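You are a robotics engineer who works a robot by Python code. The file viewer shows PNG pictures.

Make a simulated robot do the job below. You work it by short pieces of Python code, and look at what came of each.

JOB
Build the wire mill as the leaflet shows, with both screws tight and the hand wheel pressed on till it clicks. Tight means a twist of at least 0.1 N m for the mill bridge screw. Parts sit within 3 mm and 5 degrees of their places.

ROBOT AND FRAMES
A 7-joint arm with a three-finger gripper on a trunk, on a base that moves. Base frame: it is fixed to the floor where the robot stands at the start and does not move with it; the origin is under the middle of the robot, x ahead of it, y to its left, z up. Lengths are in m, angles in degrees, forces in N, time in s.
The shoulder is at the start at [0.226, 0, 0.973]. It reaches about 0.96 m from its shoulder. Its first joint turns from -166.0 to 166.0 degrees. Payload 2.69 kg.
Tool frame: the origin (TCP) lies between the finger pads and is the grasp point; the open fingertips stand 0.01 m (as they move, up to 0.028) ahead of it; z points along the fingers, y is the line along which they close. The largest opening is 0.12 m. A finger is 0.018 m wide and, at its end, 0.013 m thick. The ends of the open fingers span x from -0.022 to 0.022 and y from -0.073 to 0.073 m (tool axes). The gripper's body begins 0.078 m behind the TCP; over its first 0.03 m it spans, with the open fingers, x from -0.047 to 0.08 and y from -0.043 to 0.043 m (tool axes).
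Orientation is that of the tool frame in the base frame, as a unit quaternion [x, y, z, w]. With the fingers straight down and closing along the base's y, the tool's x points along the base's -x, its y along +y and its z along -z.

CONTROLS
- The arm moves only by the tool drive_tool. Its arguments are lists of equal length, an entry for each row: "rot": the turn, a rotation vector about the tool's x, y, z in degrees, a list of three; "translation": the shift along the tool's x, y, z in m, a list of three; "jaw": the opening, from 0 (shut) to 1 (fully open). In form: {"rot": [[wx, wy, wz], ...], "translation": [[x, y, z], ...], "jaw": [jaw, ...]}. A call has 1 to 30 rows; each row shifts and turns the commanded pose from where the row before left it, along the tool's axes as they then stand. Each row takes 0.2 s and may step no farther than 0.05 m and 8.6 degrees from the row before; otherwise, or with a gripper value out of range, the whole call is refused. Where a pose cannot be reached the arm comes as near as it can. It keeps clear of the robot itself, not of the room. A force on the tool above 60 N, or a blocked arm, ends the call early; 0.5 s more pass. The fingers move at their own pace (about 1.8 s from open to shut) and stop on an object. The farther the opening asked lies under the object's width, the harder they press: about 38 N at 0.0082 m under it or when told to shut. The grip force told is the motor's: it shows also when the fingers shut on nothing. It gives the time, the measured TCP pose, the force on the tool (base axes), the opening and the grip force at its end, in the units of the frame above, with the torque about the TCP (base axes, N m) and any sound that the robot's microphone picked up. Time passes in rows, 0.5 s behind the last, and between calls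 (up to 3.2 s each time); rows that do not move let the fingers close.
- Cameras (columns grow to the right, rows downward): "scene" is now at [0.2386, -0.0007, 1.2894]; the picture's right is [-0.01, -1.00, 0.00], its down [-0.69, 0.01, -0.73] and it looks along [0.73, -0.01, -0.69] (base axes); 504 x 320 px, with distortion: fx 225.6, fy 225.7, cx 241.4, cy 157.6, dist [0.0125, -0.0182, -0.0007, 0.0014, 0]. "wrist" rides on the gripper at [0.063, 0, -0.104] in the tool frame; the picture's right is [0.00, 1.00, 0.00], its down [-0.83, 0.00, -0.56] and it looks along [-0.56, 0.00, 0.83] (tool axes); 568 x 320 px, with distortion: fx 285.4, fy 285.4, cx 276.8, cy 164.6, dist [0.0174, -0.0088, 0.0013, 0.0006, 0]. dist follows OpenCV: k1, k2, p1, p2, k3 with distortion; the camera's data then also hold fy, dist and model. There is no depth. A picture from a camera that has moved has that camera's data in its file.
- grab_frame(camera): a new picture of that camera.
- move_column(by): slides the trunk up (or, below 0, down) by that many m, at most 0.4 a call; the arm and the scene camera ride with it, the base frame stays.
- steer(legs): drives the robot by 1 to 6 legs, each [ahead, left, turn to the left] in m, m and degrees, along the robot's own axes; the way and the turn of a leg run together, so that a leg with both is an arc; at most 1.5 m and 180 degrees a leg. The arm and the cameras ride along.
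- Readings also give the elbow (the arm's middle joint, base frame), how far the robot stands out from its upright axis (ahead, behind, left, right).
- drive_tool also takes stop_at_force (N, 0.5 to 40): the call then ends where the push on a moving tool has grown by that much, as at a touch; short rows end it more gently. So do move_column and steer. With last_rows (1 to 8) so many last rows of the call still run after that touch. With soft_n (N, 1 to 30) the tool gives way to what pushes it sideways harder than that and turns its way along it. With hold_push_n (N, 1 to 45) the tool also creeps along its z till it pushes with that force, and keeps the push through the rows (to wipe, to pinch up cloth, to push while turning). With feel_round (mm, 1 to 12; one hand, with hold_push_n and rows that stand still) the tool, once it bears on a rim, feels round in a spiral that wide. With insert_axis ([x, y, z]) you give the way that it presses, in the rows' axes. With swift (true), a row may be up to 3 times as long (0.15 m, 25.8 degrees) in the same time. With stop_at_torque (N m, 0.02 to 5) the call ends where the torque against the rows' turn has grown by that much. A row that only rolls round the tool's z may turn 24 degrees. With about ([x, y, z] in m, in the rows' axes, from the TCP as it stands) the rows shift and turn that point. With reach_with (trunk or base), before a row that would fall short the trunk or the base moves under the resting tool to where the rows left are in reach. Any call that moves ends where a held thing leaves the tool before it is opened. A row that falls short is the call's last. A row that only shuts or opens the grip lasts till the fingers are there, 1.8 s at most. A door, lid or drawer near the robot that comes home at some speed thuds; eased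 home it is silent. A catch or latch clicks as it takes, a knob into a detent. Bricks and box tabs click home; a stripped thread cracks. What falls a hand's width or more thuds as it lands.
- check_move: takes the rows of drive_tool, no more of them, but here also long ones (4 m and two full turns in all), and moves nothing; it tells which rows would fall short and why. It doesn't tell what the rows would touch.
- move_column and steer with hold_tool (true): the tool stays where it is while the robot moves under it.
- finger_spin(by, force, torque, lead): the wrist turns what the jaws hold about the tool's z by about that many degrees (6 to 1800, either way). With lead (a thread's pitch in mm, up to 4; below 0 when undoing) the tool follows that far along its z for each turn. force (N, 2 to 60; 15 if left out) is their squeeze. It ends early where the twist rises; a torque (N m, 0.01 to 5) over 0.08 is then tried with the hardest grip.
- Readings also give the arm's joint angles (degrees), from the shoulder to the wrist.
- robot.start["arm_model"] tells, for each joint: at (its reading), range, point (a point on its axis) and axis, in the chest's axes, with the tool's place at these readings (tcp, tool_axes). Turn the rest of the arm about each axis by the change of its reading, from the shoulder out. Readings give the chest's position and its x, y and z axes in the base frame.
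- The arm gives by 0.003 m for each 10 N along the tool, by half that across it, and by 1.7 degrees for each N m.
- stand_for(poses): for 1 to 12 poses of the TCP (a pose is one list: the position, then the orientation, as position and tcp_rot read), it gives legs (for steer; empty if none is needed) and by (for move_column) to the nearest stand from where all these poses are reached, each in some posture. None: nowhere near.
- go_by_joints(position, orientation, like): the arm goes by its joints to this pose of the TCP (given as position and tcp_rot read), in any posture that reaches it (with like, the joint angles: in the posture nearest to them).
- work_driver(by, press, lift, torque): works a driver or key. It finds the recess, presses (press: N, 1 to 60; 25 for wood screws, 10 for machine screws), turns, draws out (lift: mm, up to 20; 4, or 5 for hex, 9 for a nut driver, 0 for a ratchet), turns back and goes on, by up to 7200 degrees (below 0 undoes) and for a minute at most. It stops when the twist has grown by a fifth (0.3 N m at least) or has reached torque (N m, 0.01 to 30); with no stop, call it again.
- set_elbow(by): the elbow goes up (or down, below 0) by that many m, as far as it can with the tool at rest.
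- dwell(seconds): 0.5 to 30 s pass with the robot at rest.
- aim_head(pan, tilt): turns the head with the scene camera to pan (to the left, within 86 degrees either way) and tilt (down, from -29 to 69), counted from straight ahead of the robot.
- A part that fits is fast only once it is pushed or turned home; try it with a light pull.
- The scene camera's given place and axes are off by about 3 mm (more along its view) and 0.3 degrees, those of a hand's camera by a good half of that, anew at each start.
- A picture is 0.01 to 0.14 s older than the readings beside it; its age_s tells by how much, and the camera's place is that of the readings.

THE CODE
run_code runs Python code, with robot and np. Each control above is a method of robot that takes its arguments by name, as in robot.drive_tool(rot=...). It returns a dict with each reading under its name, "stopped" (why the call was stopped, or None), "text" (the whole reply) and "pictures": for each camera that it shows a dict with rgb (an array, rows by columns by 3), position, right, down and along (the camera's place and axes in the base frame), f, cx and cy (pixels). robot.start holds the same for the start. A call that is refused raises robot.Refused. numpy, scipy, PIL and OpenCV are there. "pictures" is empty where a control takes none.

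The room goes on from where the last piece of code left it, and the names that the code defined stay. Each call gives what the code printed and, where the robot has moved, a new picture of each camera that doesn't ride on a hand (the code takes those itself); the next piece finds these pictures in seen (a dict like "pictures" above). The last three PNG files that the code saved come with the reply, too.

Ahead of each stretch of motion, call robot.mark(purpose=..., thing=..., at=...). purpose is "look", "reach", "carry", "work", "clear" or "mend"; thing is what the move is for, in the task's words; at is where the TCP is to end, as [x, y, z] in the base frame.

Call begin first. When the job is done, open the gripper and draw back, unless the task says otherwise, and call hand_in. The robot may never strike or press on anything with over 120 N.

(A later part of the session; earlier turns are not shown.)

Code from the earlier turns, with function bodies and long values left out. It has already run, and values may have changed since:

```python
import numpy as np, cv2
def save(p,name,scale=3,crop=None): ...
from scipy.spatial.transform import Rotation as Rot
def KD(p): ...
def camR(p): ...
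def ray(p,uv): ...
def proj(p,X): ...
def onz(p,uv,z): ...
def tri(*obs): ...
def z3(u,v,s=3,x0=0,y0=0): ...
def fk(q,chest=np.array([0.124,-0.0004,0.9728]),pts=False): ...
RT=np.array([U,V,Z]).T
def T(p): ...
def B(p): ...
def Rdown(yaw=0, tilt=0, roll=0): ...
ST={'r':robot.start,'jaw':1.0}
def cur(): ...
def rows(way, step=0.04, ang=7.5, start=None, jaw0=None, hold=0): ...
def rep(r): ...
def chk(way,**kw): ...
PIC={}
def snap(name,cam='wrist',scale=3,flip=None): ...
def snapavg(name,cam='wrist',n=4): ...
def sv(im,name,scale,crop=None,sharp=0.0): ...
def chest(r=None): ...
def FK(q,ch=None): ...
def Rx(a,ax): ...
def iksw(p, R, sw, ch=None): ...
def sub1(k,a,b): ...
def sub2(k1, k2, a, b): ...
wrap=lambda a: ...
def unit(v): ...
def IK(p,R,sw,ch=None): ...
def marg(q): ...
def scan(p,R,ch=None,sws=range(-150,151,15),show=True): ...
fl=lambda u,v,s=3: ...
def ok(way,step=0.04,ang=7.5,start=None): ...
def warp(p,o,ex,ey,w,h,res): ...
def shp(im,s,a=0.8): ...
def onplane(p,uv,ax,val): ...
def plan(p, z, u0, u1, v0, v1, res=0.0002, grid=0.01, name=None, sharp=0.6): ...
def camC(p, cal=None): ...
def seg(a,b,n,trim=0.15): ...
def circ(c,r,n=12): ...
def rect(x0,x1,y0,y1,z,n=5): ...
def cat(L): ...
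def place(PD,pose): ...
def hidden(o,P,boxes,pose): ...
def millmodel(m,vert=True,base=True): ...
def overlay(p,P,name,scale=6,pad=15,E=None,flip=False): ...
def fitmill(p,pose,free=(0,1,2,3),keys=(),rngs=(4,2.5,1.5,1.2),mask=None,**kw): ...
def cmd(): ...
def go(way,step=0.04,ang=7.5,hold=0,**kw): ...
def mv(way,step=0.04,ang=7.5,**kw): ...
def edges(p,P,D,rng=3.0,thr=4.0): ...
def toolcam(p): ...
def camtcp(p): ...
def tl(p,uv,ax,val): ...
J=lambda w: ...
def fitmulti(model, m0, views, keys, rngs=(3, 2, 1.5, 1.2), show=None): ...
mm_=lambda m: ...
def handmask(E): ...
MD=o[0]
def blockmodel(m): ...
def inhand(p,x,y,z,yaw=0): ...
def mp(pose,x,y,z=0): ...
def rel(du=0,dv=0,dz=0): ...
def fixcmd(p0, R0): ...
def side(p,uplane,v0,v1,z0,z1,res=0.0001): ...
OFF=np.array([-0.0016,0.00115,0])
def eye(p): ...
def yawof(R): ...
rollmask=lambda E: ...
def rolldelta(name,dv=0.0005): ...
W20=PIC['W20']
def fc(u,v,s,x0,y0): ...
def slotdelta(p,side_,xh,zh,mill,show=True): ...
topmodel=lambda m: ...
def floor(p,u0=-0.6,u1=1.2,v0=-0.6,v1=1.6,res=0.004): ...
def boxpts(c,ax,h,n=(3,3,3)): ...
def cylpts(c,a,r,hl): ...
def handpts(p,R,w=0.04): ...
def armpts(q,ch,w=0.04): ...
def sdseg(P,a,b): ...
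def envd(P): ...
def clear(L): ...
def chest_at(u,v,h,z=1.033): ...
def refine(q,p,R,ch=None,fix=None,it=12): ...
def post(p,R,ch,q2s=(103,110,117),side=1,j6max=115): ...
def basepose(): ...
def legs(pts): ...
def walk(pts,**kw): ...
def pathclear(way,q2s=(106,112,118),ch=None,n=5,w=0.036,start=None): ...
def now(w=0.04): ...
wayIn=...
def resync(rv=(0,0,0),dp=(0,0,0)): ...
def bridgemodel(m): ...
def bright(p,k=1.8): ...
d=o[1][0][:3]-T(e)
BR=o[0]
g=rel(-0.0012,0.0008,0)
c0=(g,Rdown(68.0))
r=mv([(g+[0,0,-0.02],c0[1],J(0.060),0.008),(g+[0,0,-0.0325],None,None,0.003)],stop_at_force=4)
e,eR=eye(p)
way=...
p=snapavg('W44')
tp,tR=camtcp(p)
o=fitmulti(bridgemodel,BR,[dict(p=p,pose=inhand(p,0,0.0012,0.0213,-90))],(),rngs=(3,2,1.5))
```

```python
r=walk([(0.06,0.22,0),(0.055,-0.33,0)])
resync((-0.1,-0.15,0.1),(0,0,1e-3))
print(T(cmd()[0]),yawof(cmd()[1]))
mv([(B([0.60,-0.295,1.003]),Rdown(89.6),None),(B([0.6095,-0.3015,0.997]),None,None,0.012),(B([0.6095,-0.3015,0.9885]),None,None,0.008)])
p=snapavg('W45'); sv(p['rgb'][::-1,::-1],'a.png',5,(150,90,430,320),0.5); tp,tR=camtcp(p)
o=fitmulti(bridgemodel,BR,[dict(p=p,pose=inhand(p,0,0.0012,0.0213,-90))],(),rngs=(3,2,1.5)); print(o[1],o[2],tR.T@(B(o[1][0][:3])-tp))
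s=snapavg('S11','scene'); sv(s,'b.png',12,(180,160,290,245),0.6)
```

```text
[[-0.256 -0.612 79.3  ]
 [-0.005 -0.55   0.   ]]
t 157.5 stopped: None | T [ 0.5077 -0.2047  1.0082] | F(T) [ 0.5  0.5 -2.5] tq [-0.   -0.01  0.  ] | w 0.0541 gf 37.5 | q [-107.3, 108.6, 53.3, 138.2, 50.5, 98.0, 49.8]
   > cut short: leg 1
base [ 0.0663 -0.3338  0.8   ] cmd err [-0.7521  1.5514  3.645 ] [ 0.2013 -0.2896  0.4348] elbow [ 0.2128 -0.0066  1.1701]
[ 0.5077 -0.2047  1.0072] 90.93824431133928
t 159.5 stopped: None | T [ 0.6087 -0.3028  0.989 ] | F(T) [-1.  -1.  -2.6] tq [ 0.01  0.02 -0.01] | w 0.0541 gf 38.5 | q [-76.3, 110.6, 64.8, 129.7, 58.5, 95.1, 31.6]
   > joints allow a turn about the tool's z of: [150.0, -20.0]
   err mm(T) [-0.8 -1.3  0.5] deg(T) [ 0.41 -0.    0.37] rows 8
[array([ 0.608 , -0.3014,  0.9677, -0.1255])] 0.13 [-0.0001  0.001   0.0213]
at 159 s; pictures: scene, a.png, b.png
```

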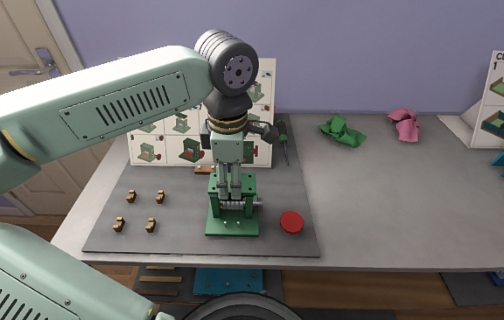

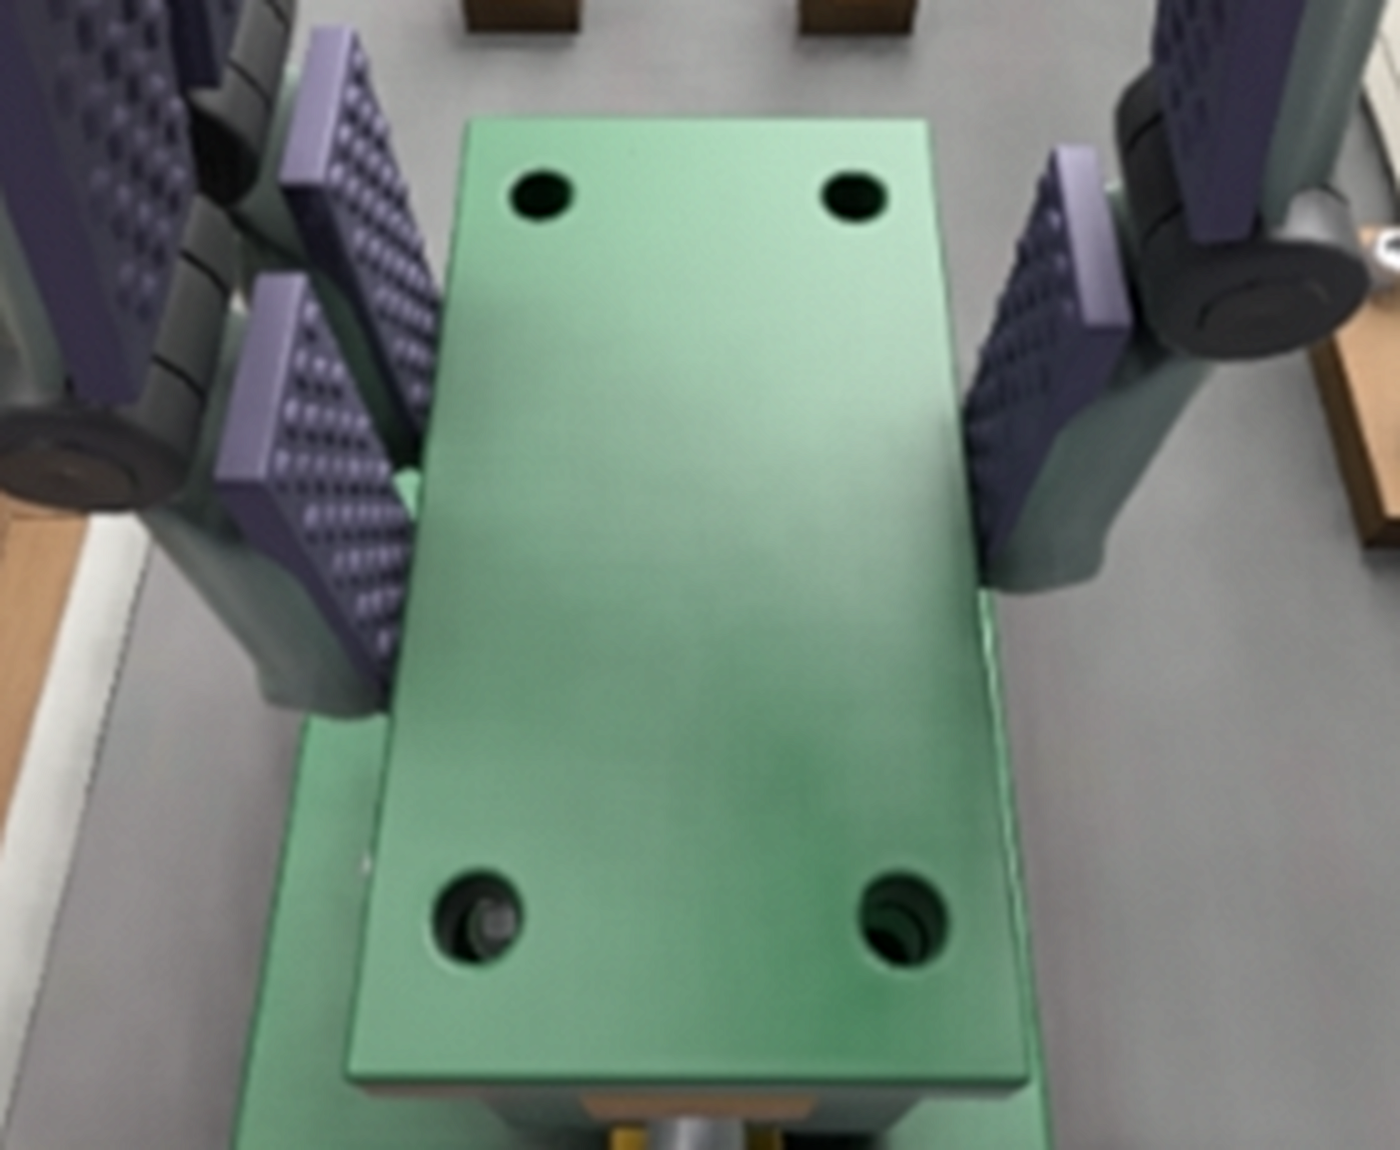

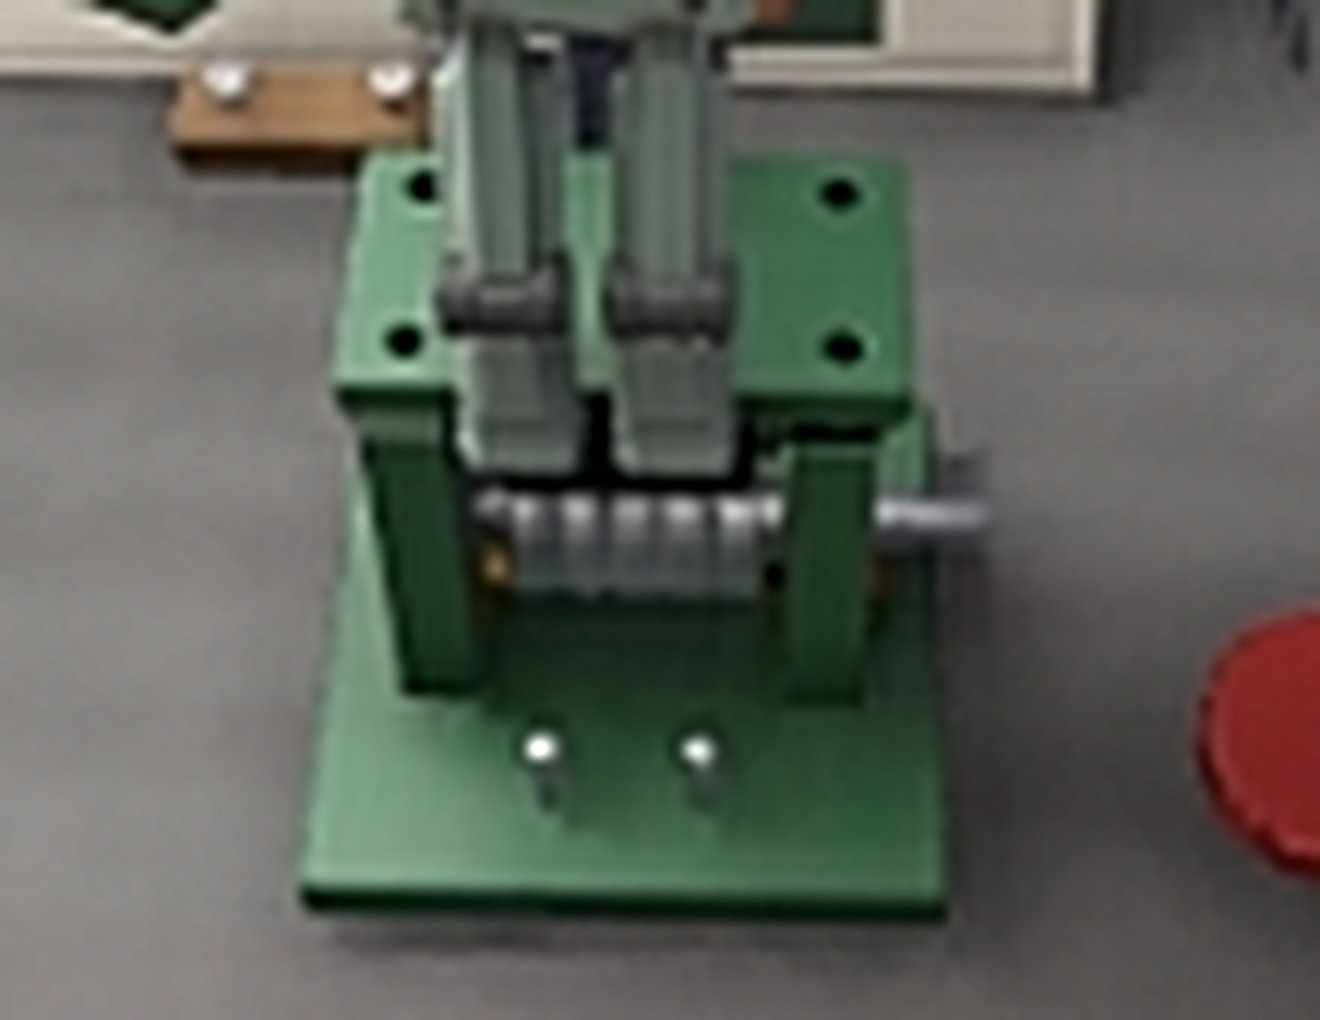

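```python
W45=PIC['W45']; bz=o[1][0]
pin=T(onz(W45,fc(494,920,5,150,90),0.9565)); hole=mp(bz,-BR['hx'],-BR['hy']); print('pin',pin,'hole',hole,(pin-hole)*1000)
print('by earlier fits',(np.array([0.6091,-0.3001])-bz[:2])*1000)
P=np.vstack([place(circ((MD['hx'],-MD['pv'],0),0.0036,24),np.array([0.6091,-0.3001,0.9495,-0.4]))[0],place(circ((-MD['hx'],-MD['pv'],0.007),0.002,24),np.array([0.6091,-0.3001,0.9495,-0.4]))[0],place(millmodel(MD)[0],np.array([0.6091,-0.3001,0.9495,-0.4]))[0][-56:]])
uv=proj(W45,P); k=(uv[:,1]<75)&(uv[:,1]>0); overlay(bright(W45,1.7),P[k],'a.png',9,pad=8,flip=True)
```

```text
pin [ 0.5902 -0.3376  0.9565] hole [ 0.5903 -0.3397  0.9677] [ -0.0792   2.0453 -11.2436]
by earlier fits [1.121  1.2943]
at 159 s; pictures: a.png
```

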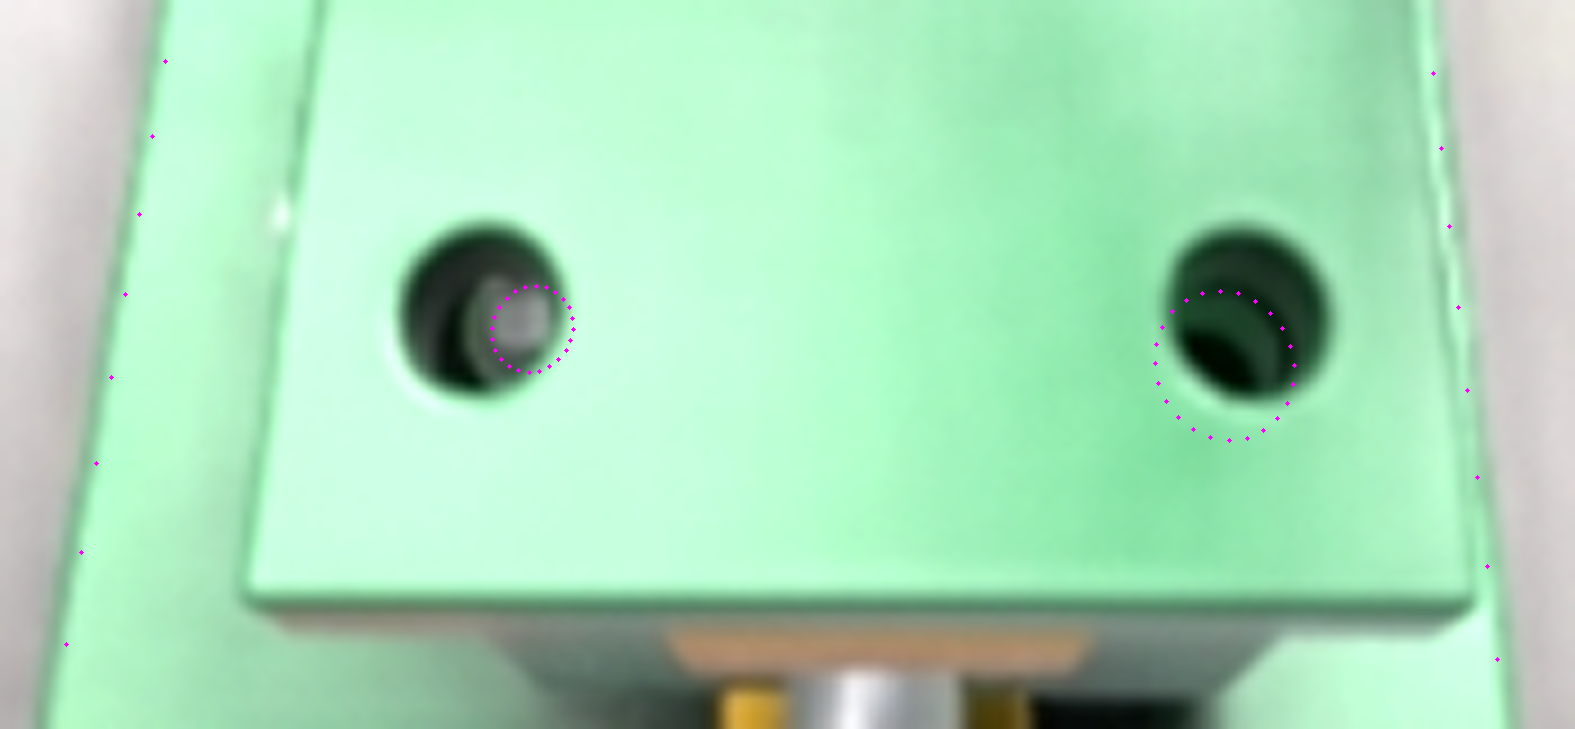

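```python
g=rel(0.0007,0.0013,0); c0=(g,Rdown(89.35))
mv([(g+[0,0,-0.002],c0[1],None,0.002),(g+[0,0,-0.016],None,None,0.0015)],stop_at_force=8)
fixcmd(*c0)
p=snapavg('W46'); sv(p['rgb'][::-1,::-1],'a.png',5,(150,90,430,320),0.5); tp,tR=camtcp(p)
o=fitmulti(bridgemodel,BR,[dict(p=p,pose=inhand(p,0,0.0012,0.0213,-90))],(),rngs=(3,2,1.5)); print(o[1],o[2],tR.T@(B(o[1][0][:3])-tp))
```

```text
t 161.9 stopped: stopped in row 10: the force on the tool changed by as much as was asked; the commanded pose now lies on the row's line, as far along as the tool got | T [ 0.61   -0.2992  0.9815] | F(T) [-0.2  0.1 -1.4] tq [-0.03 -0.03  0.03] | w 0.0541 gf 38.4 | q [-76.5, 109.8, 65.7, 130.2, 59.4, 94.5, 31.9]
   > joints allow a turn about the tool's z of: [150.0, -20.0]
   > stopped in row 10: the force on the tool changed by as much as was asked; the commanded pose now lies on the row's line, as far along as the tool got
   err mm(T) [-0.2  1.   9. ] deg(T) [0.   0.   0.52] rows 12
   (cmd reset to measured)
[array([ 0.608 , -0.3006,  0.9601, -0.1462])] 0.13 [-0.0002  0.0011  0.0217]
at 162 s; pictures: scene, a.png
```

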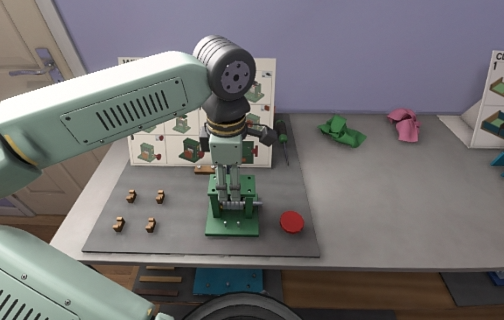

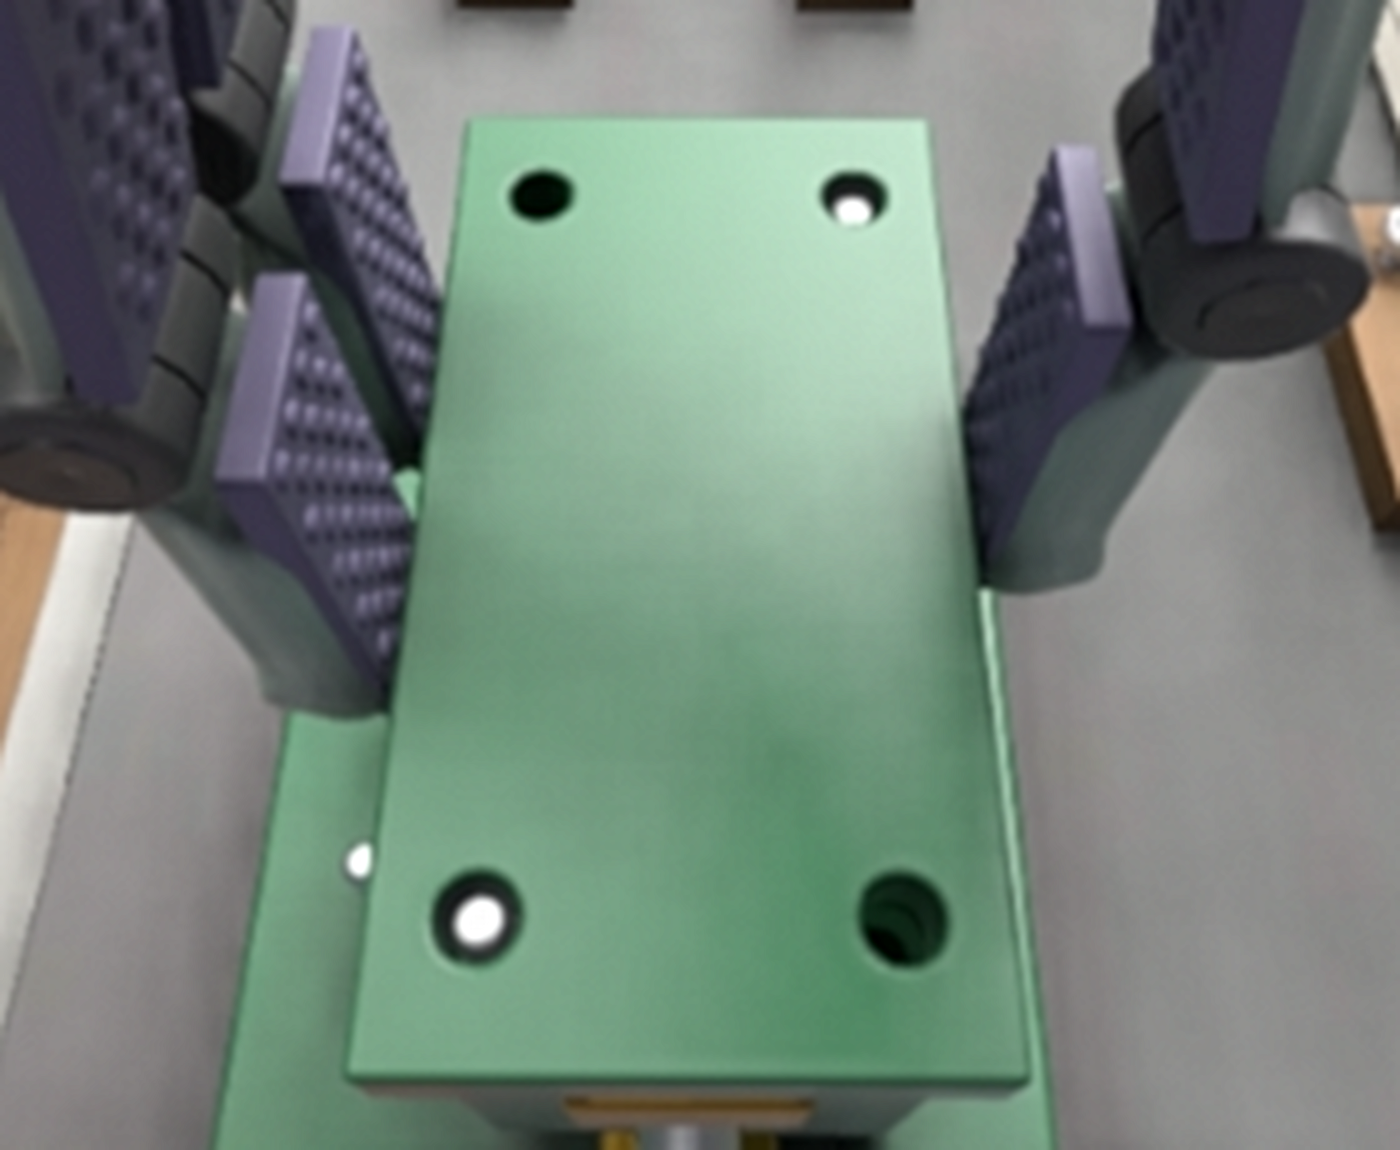

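```python
robot.mark(purpose='clear',thing='mill bridge',at=list(B([0.61,-0.30,1.01])))
go([(None,None,J(0.064))])
mv([(rel(0,0,0.028),None,None,0.02)])
p=snapavg('W47'); o=fitmulti(bridgemodel,BR,[dict(p=p,pose=[0.608,-0.3006,0.958,-0.2])],(),rngs=(5,3,2,1.5)); print('bridge',o[1],o[2]); sv(p['rgb'][::-1,::-1],'a.png',5,(150,90,430,320),0.5)
robot.mark(purpose='reach',thing='first bridge screw',at=list(B([0.745,-0.238,0.893])))
mv([(B([0.715,-0.255,0.995]),Rdown(89.5),J(0.04)),(B([0.742,-0.2385,0.95]),None,J(0.026),0.025),(B([0.744,-0.2385,0.915]),None,J(0.019),0.015)],step=0.03)
p=snapavg('W48'); sv(p['rgb'][::-1,::-1],'b.png',7,(190,110,400,270),0.5); print(T(eye(p)[0]))
s=snapavg('S12','scene'); sv(s,'c.png',12,(180,160,290,245),0.6)
```

```text
t 162.4 stopped: None | T [ 0.6101 -0.2994  0.9815] | F(T) [-0.5  0.6  0.3] tq [ 0.01 -0.02  0.02] | w 0.0638 gf 0.0 | q [-76.3, 110.1, 65.8, 130.2, 59.5, 94.6, 31.7]
   > mean force: [0.21, 0.2, -1.01]
   > joints allow a turn about the tool's z of: [150.0, -20.0]
   err mm(T) [-0.1  0.8  0. ] deg(T) [0.67 0.03 0.52] rows 1
t 163.2 stopped: None | T [ 0.6106 -0.3014  1.0093] | F(T) [-0.4 -0.8 -0.2] tq [0.02 0.01 0.  ] | w 0.0638 gf 0.0 | q [-76.2, 111.6, 62.4, 127.7, 56.3, 97.1, 32.2]
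   > joints allow a turn about the tool's z of: [150.0, -10.0]
   err mm(T) [ 0.4 -1.2 -0.2] deg(T) [0.67 0.03 0.52] rows 2
bridge [array([ 0.6089, -0.3007,  0.9597, -0.1994])] 0.13
t 165.5 stopped: None | T [ 0.7435 -0.2378  0.9157] | F(T) [ 0.1 -0.3 -0.8] tq [ 0.03 -0.    0.01] | w 0.0186 gf 0.1 | q [-66.9, 103.4, 82.1, 109.2, 75.0, 93.2, 47.6]
   > joints allow a turn about the tool's z of: [120.0, -220.0]
   err mm(T) [-0.5  0.7  0.7] deg(T) [0.67 0.03 0.22] rows 10
[ 0.7414 -0.2365  0.9159]
at 165 s; pictures: scene, a.png, b.png, c.png
```

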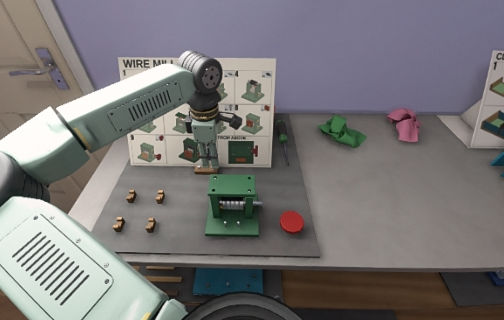

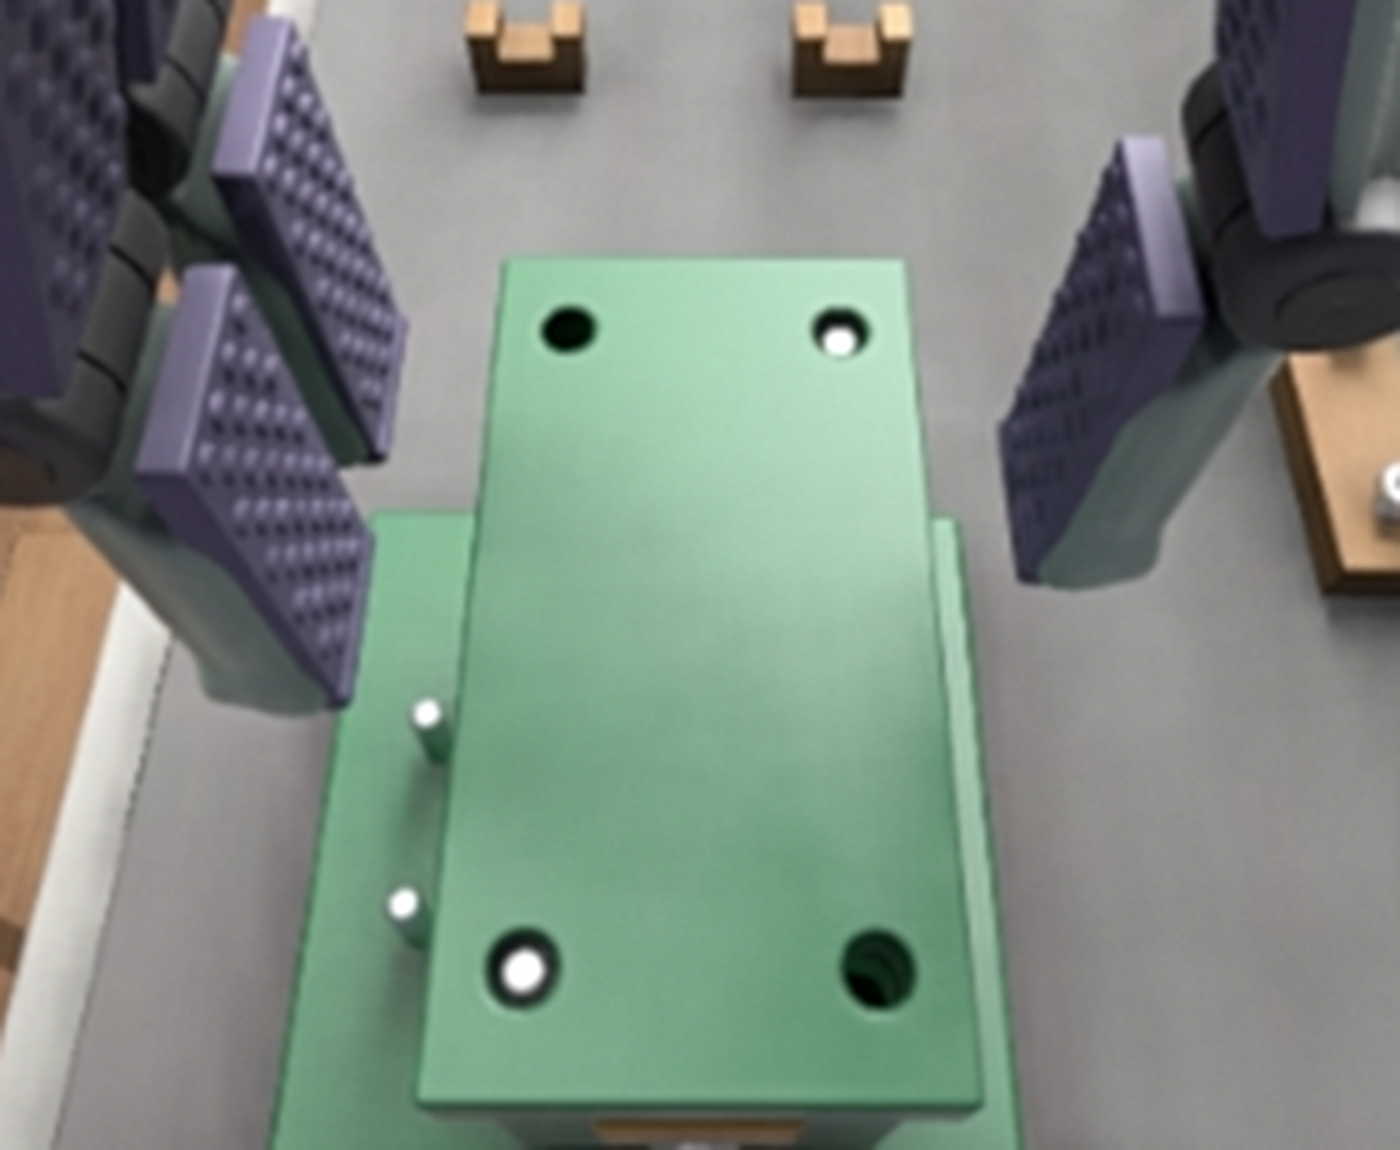

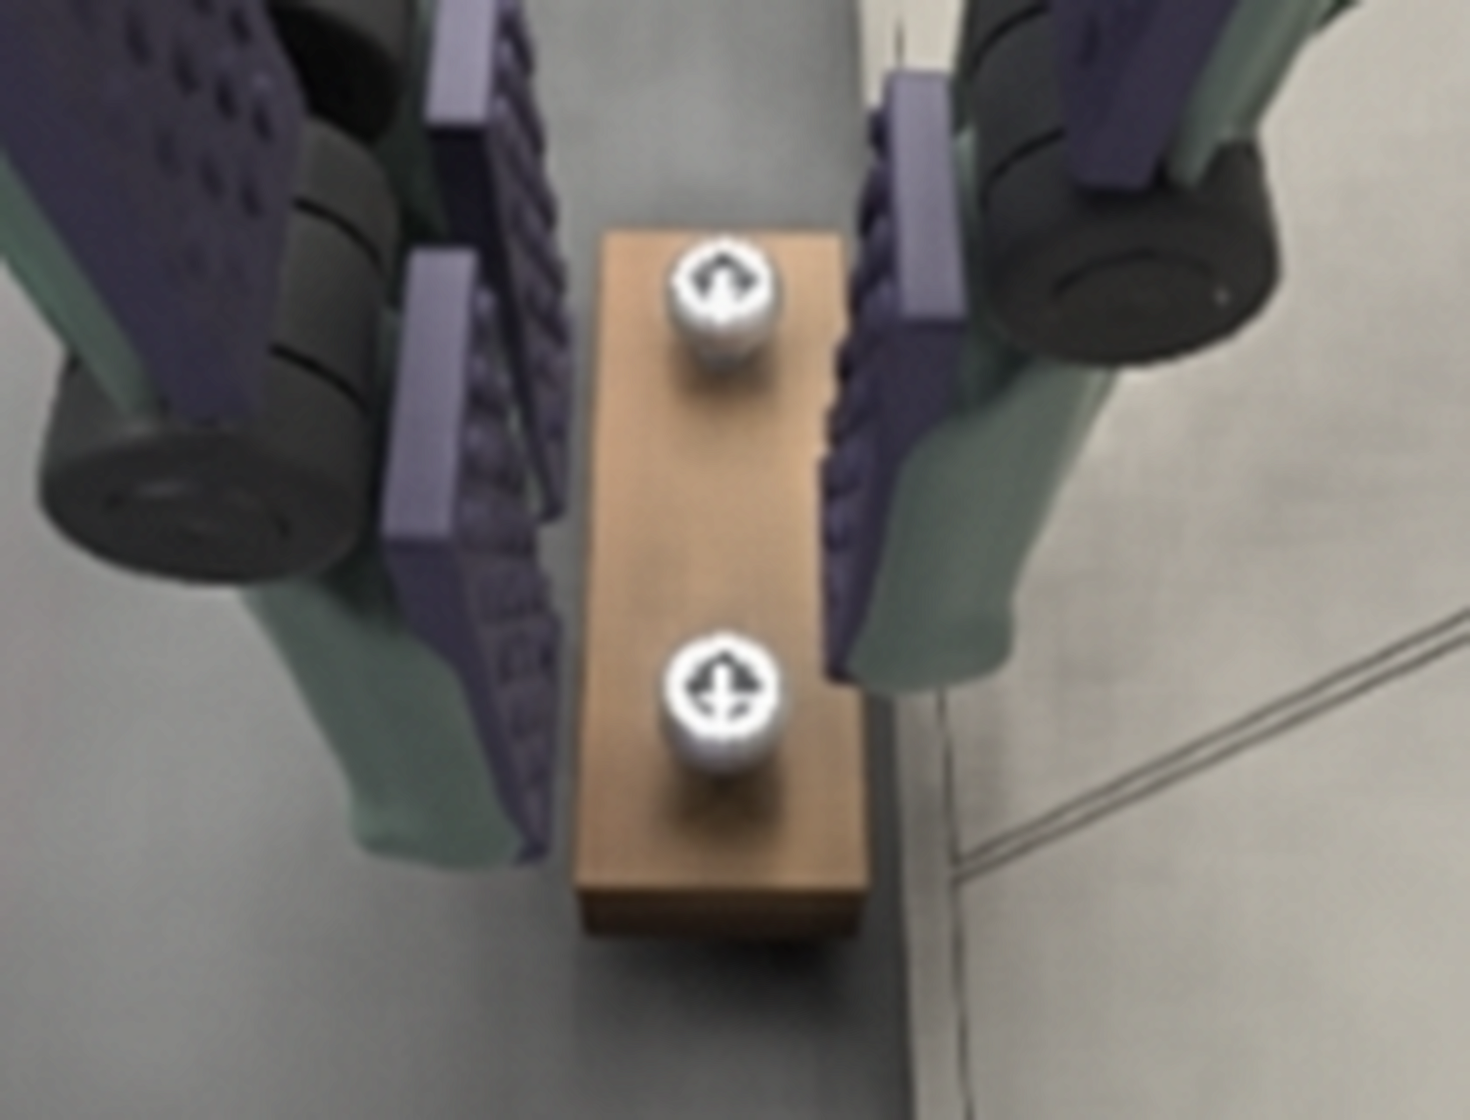

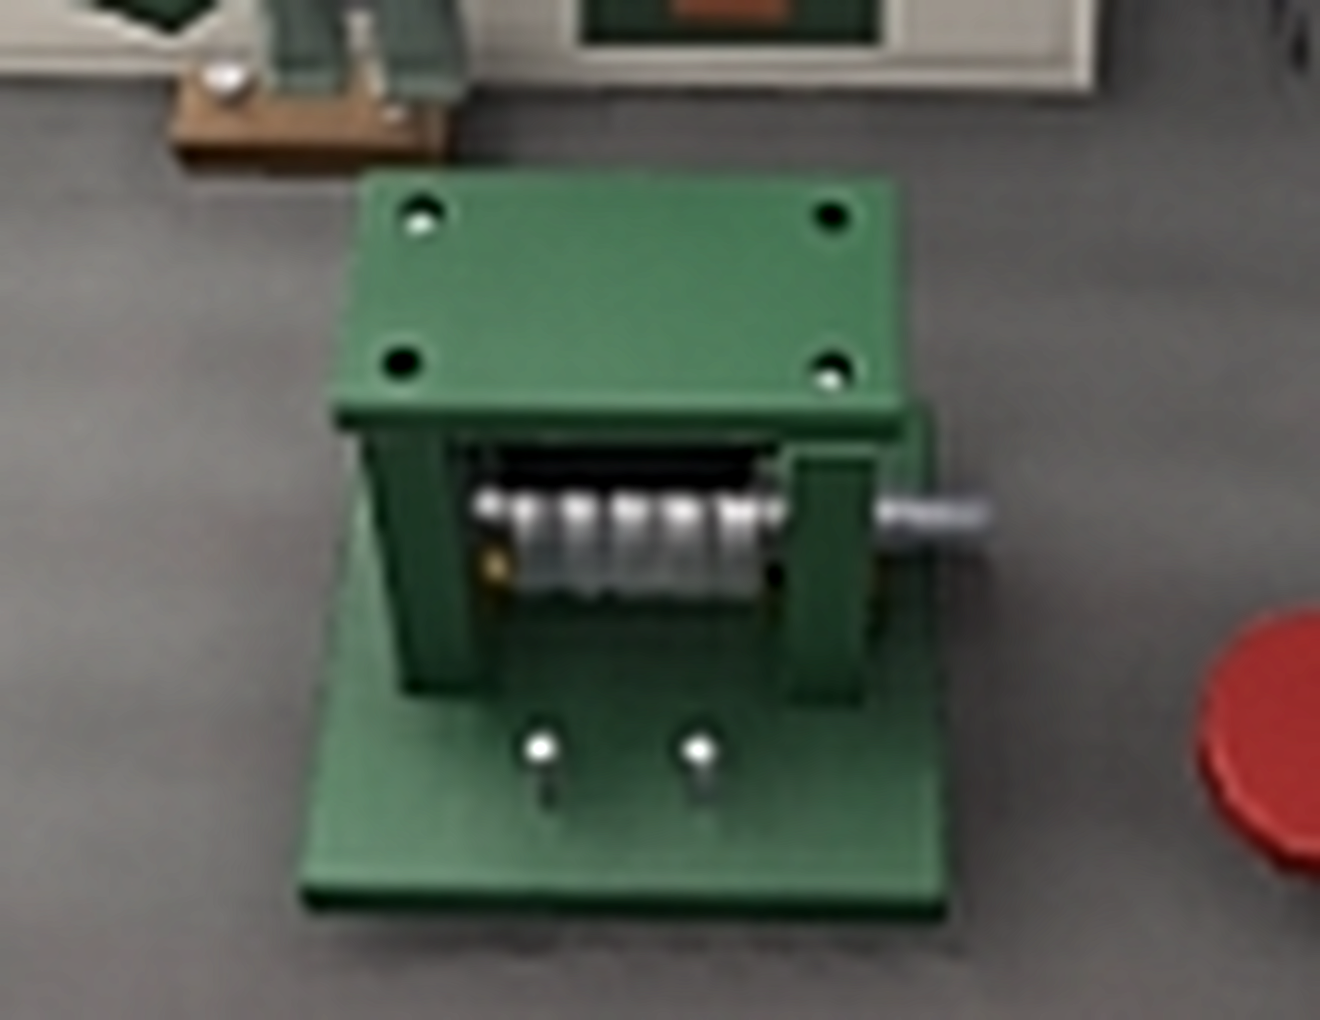

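```python
W48=PIC['W48']; e,eR=eye(W48)
for z in (0.866,0.868,0.870,0.872):
    a=T(onz(W48,fc(723,688,7,190,110),z)); b=T(onz(W48,fc(724,284,7,190,110),z)); print(z,a,b,np.linalg.norm(a-b),(a-T(e))*1000, np.linalg.norm(onz(W48,fc(660,700,7,190,110),z-0.002)-onz(W48,fc(787,700,7,190,110),z-0.002)))
for z in (0.856,0.858,0.860):
    c=[T(onz(W48,fc(*uv,7,190,110),z)) for uv in [(575,885),(868,887),(842,231),(602,230)]]; print(z,np.mean(c,0),np.linalg.norm(c[0]-c[1]),np.linalg.norm(c[1]-c[2]))
print(tri((W48,fc(723,688,7,190,110)),(PIC['W28'],fc(963,385,5,190,100)),(W20,fl(1476,333)),(PIC['W41'],fc(471,130,5,170,100)),(PIC['W13'],fc(1222,910,5,190,100)))[0]@RT)
sv(PIC['W28']['rgb'][::-1,::-1],'a.png',20,(360,105,430,200),0.5)
sv(PIC['W11']['rgb'][::-1,::-1],'b.png',20,(225,20,275,70),0.5)
```

```text
0.866 [ 0.7439 -0.2348  0.866 ] [ 0.7442 -0.1942  0.866 ] 0.04065468252576898 [  2.4805   1.6408 -49.8878] 0.010556730680260685
0.868 [ 0.7438 -0.2357  0.868 ] [ 0.7441 -0.1956  0.868 ] 0.040124634513699 [  2.4599   0.767  -47.8878] 0.010420865420540508
0.87 [ 0.7438 -0.2366  0.87  ] [ 0.7441 -0.197   0.87  ] 0.03959458650162902 [  2.4393  -0.1068 -45.8878] 0.010285000160820226
0.872 [ 0.7438 -0.2374  0.872 ] [ 0.7441 -0.1984  0.872 ] 0.03906453848955901 [  2.4188  -0.9807 -43.8878] 0.010149134901100053
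0.856 [ 0.7439 -0.2142  0.856 ] 0.024240076040670338 0.06754199748750497
0.858 [ 0.7439 -0.2153  0.858 ] 0.023943379883501786 0.06671529005191743
0.86 [ 0.7439 -0.2164  0.86  ] 0.02364668372633312 0.0658885826163298
[ 0.743  -0.2382  0.8718]
at 165 s; pictures: a.png, b.png
```

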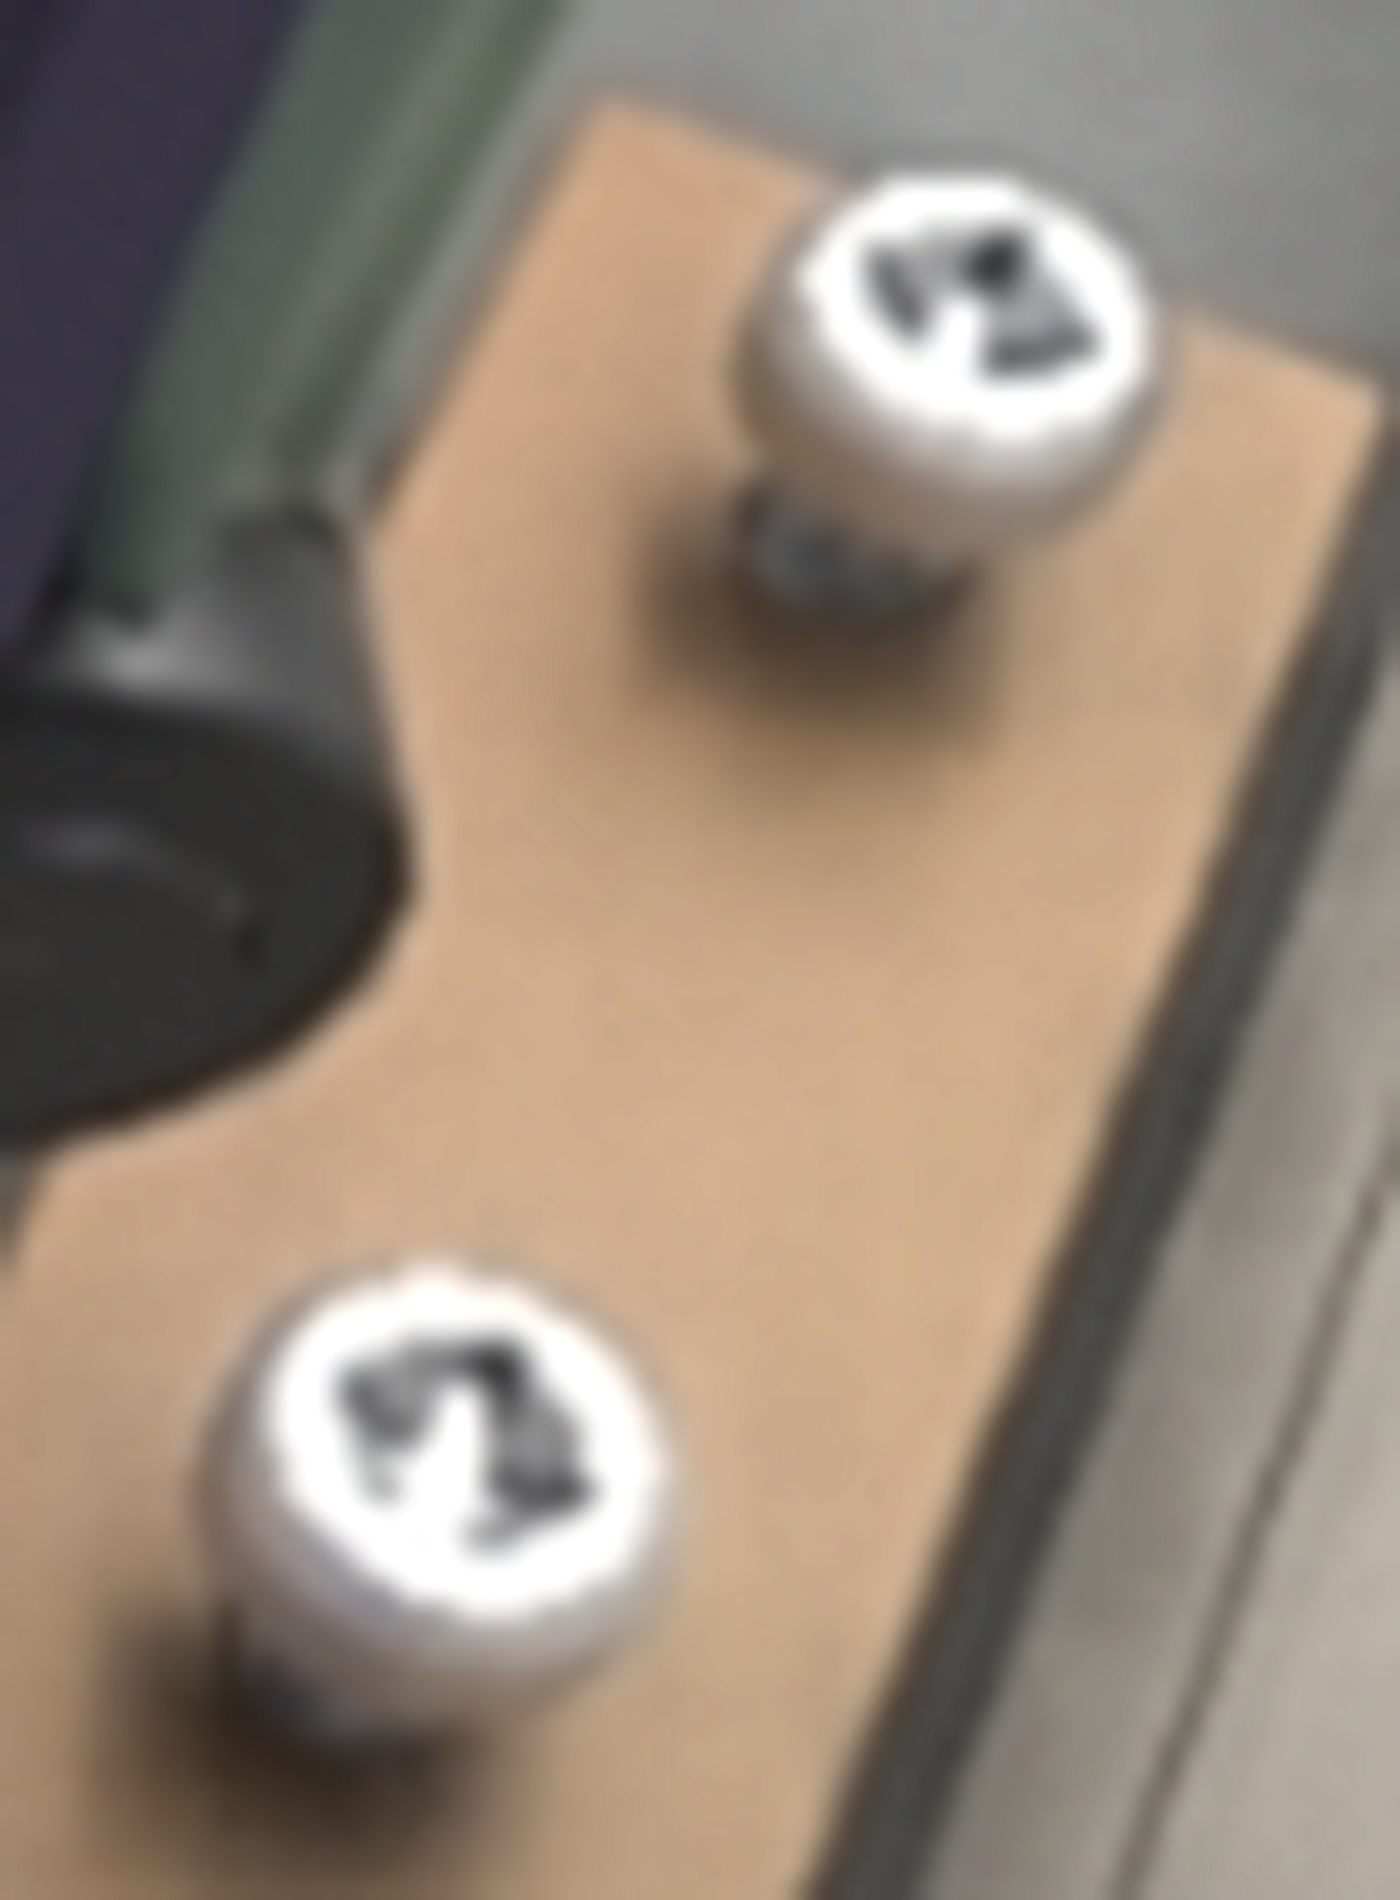

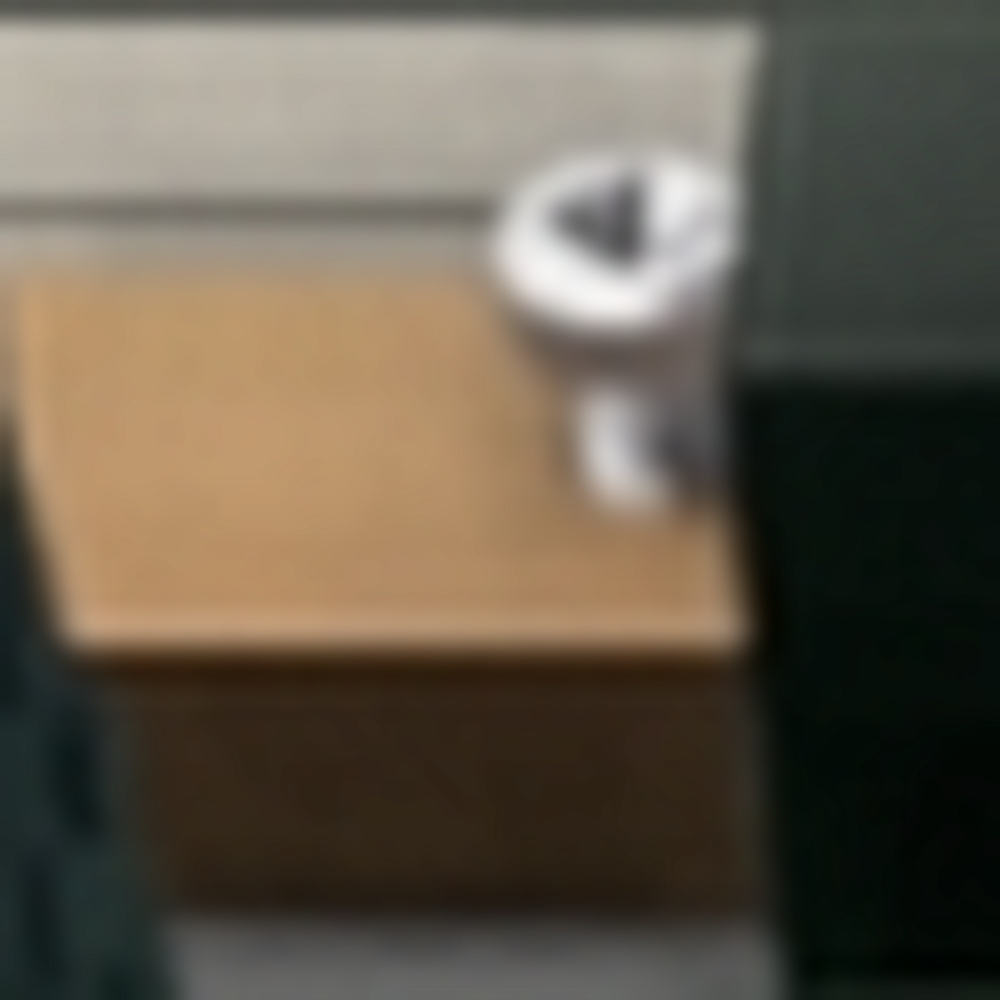

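```python
g=rel(0.003,0.0003,0)
mv([(g+[0,0,-0.012],None,J(0.016),0.006),(g+[0,0,-0.0235],None,None,0.004)])
p=snapavg('W49'); sv(p['rgb'][::-1,::-1],'a.png',12,(240,140,340,240),0.5)
```

```text
t 166.9 stopped: None | T [ 0.7465 -0.2369  0.8911] | F(T) [0.4 0.1 0. ] tq [-0.02 -0.    0.01] | w 0.0157 gf 0.1 | q [-66.6, 101.7, 84.6, 109.7, 77.4, 91.4, 47.5]
   > joints allow a turn about the tool's z of: [120.0, -220.0]
   err mm(T) [-0.5  1.3 -0.4] deg(T) [0.6  0.13 0.22] rows 6
at 167 s; pictures: scene, a.png
```

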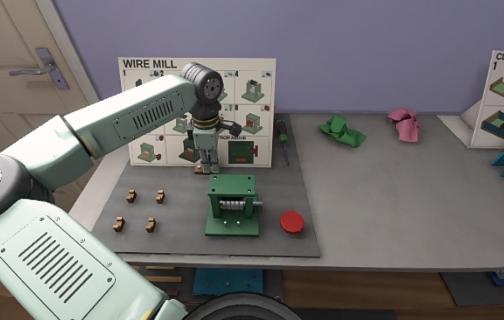

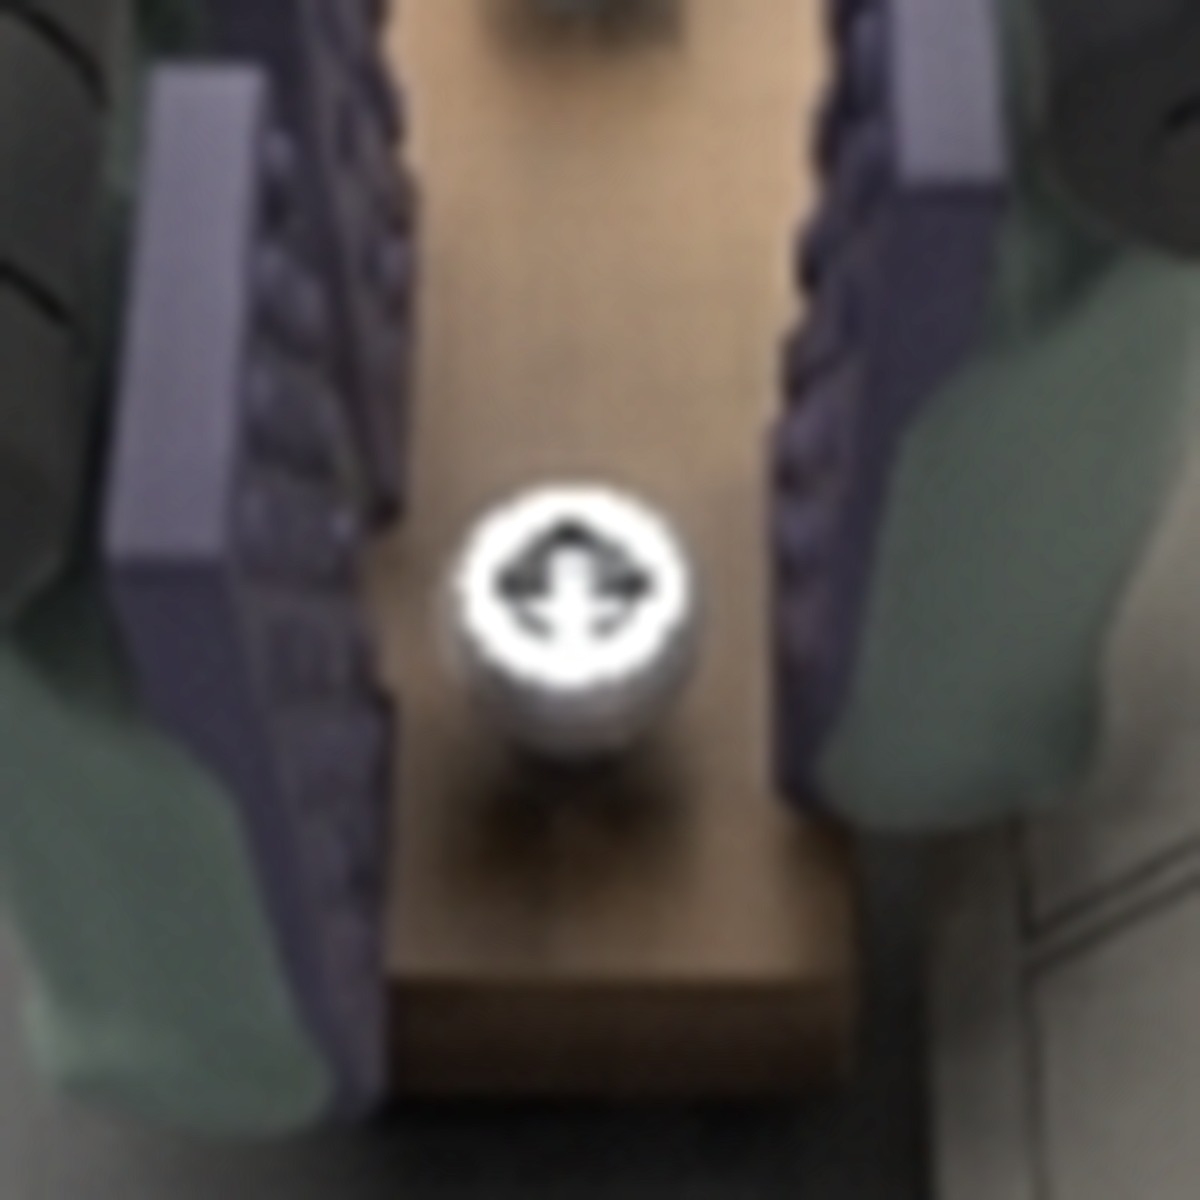

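```python
W49=PIC['W49']
for z in (0.021,0.022,0.023,0.024): print(z,(tl(W49,fc(575,586,12,240,140),2,z)-OFF)*1000)
for uv in [(385,525),(395,697),(775,430),(785,805),(380,1110)]: print(uv,(tl(W49,fc(*uv,12,240,140),2,0.027)-OFF)*1000,(tl(W49,fc(*uv,12,240,140),2,0.028)-OFF)*1000)
print(tri((W48,fc(723,688,7,190,110)),(W49,fc(575,586,12,240,140)))[0]@RT,T(eye(W49)[0]))
```

```text
0.021 [ 0.9379  0.3811 21.    ]
0.022 [ 0.4286  0.3934 22.    ]
0.023 [-0.0807  0.4056 23.    ]
0.024 [-0.59    0.4179 24.    ]
(385, 525) [-5.0069  8.672  27.    ] [-5.5383  8.747  28.    ]
(395, 697) [ 3.0878  7.921  27.    ] [ 2.6182  7.9902 28.    ]
(775, 430) [-9.79   -8.2417 27.    ] [-10.3578  -8.2958  28.    ]
(785, 805) [ 7.8448 -8.2581 27.    ] [ 7.4115 -8.3124 28.    ]
(380, 1110) [20.6396  7.806  27.    ] [20.304   7.8744 28.    ]
[ 0.7437 -0.2367  0.8702] [ 0.7439 -0.2357  0.8907]
at 167 s; pictures: none, as the robot has not moved
```

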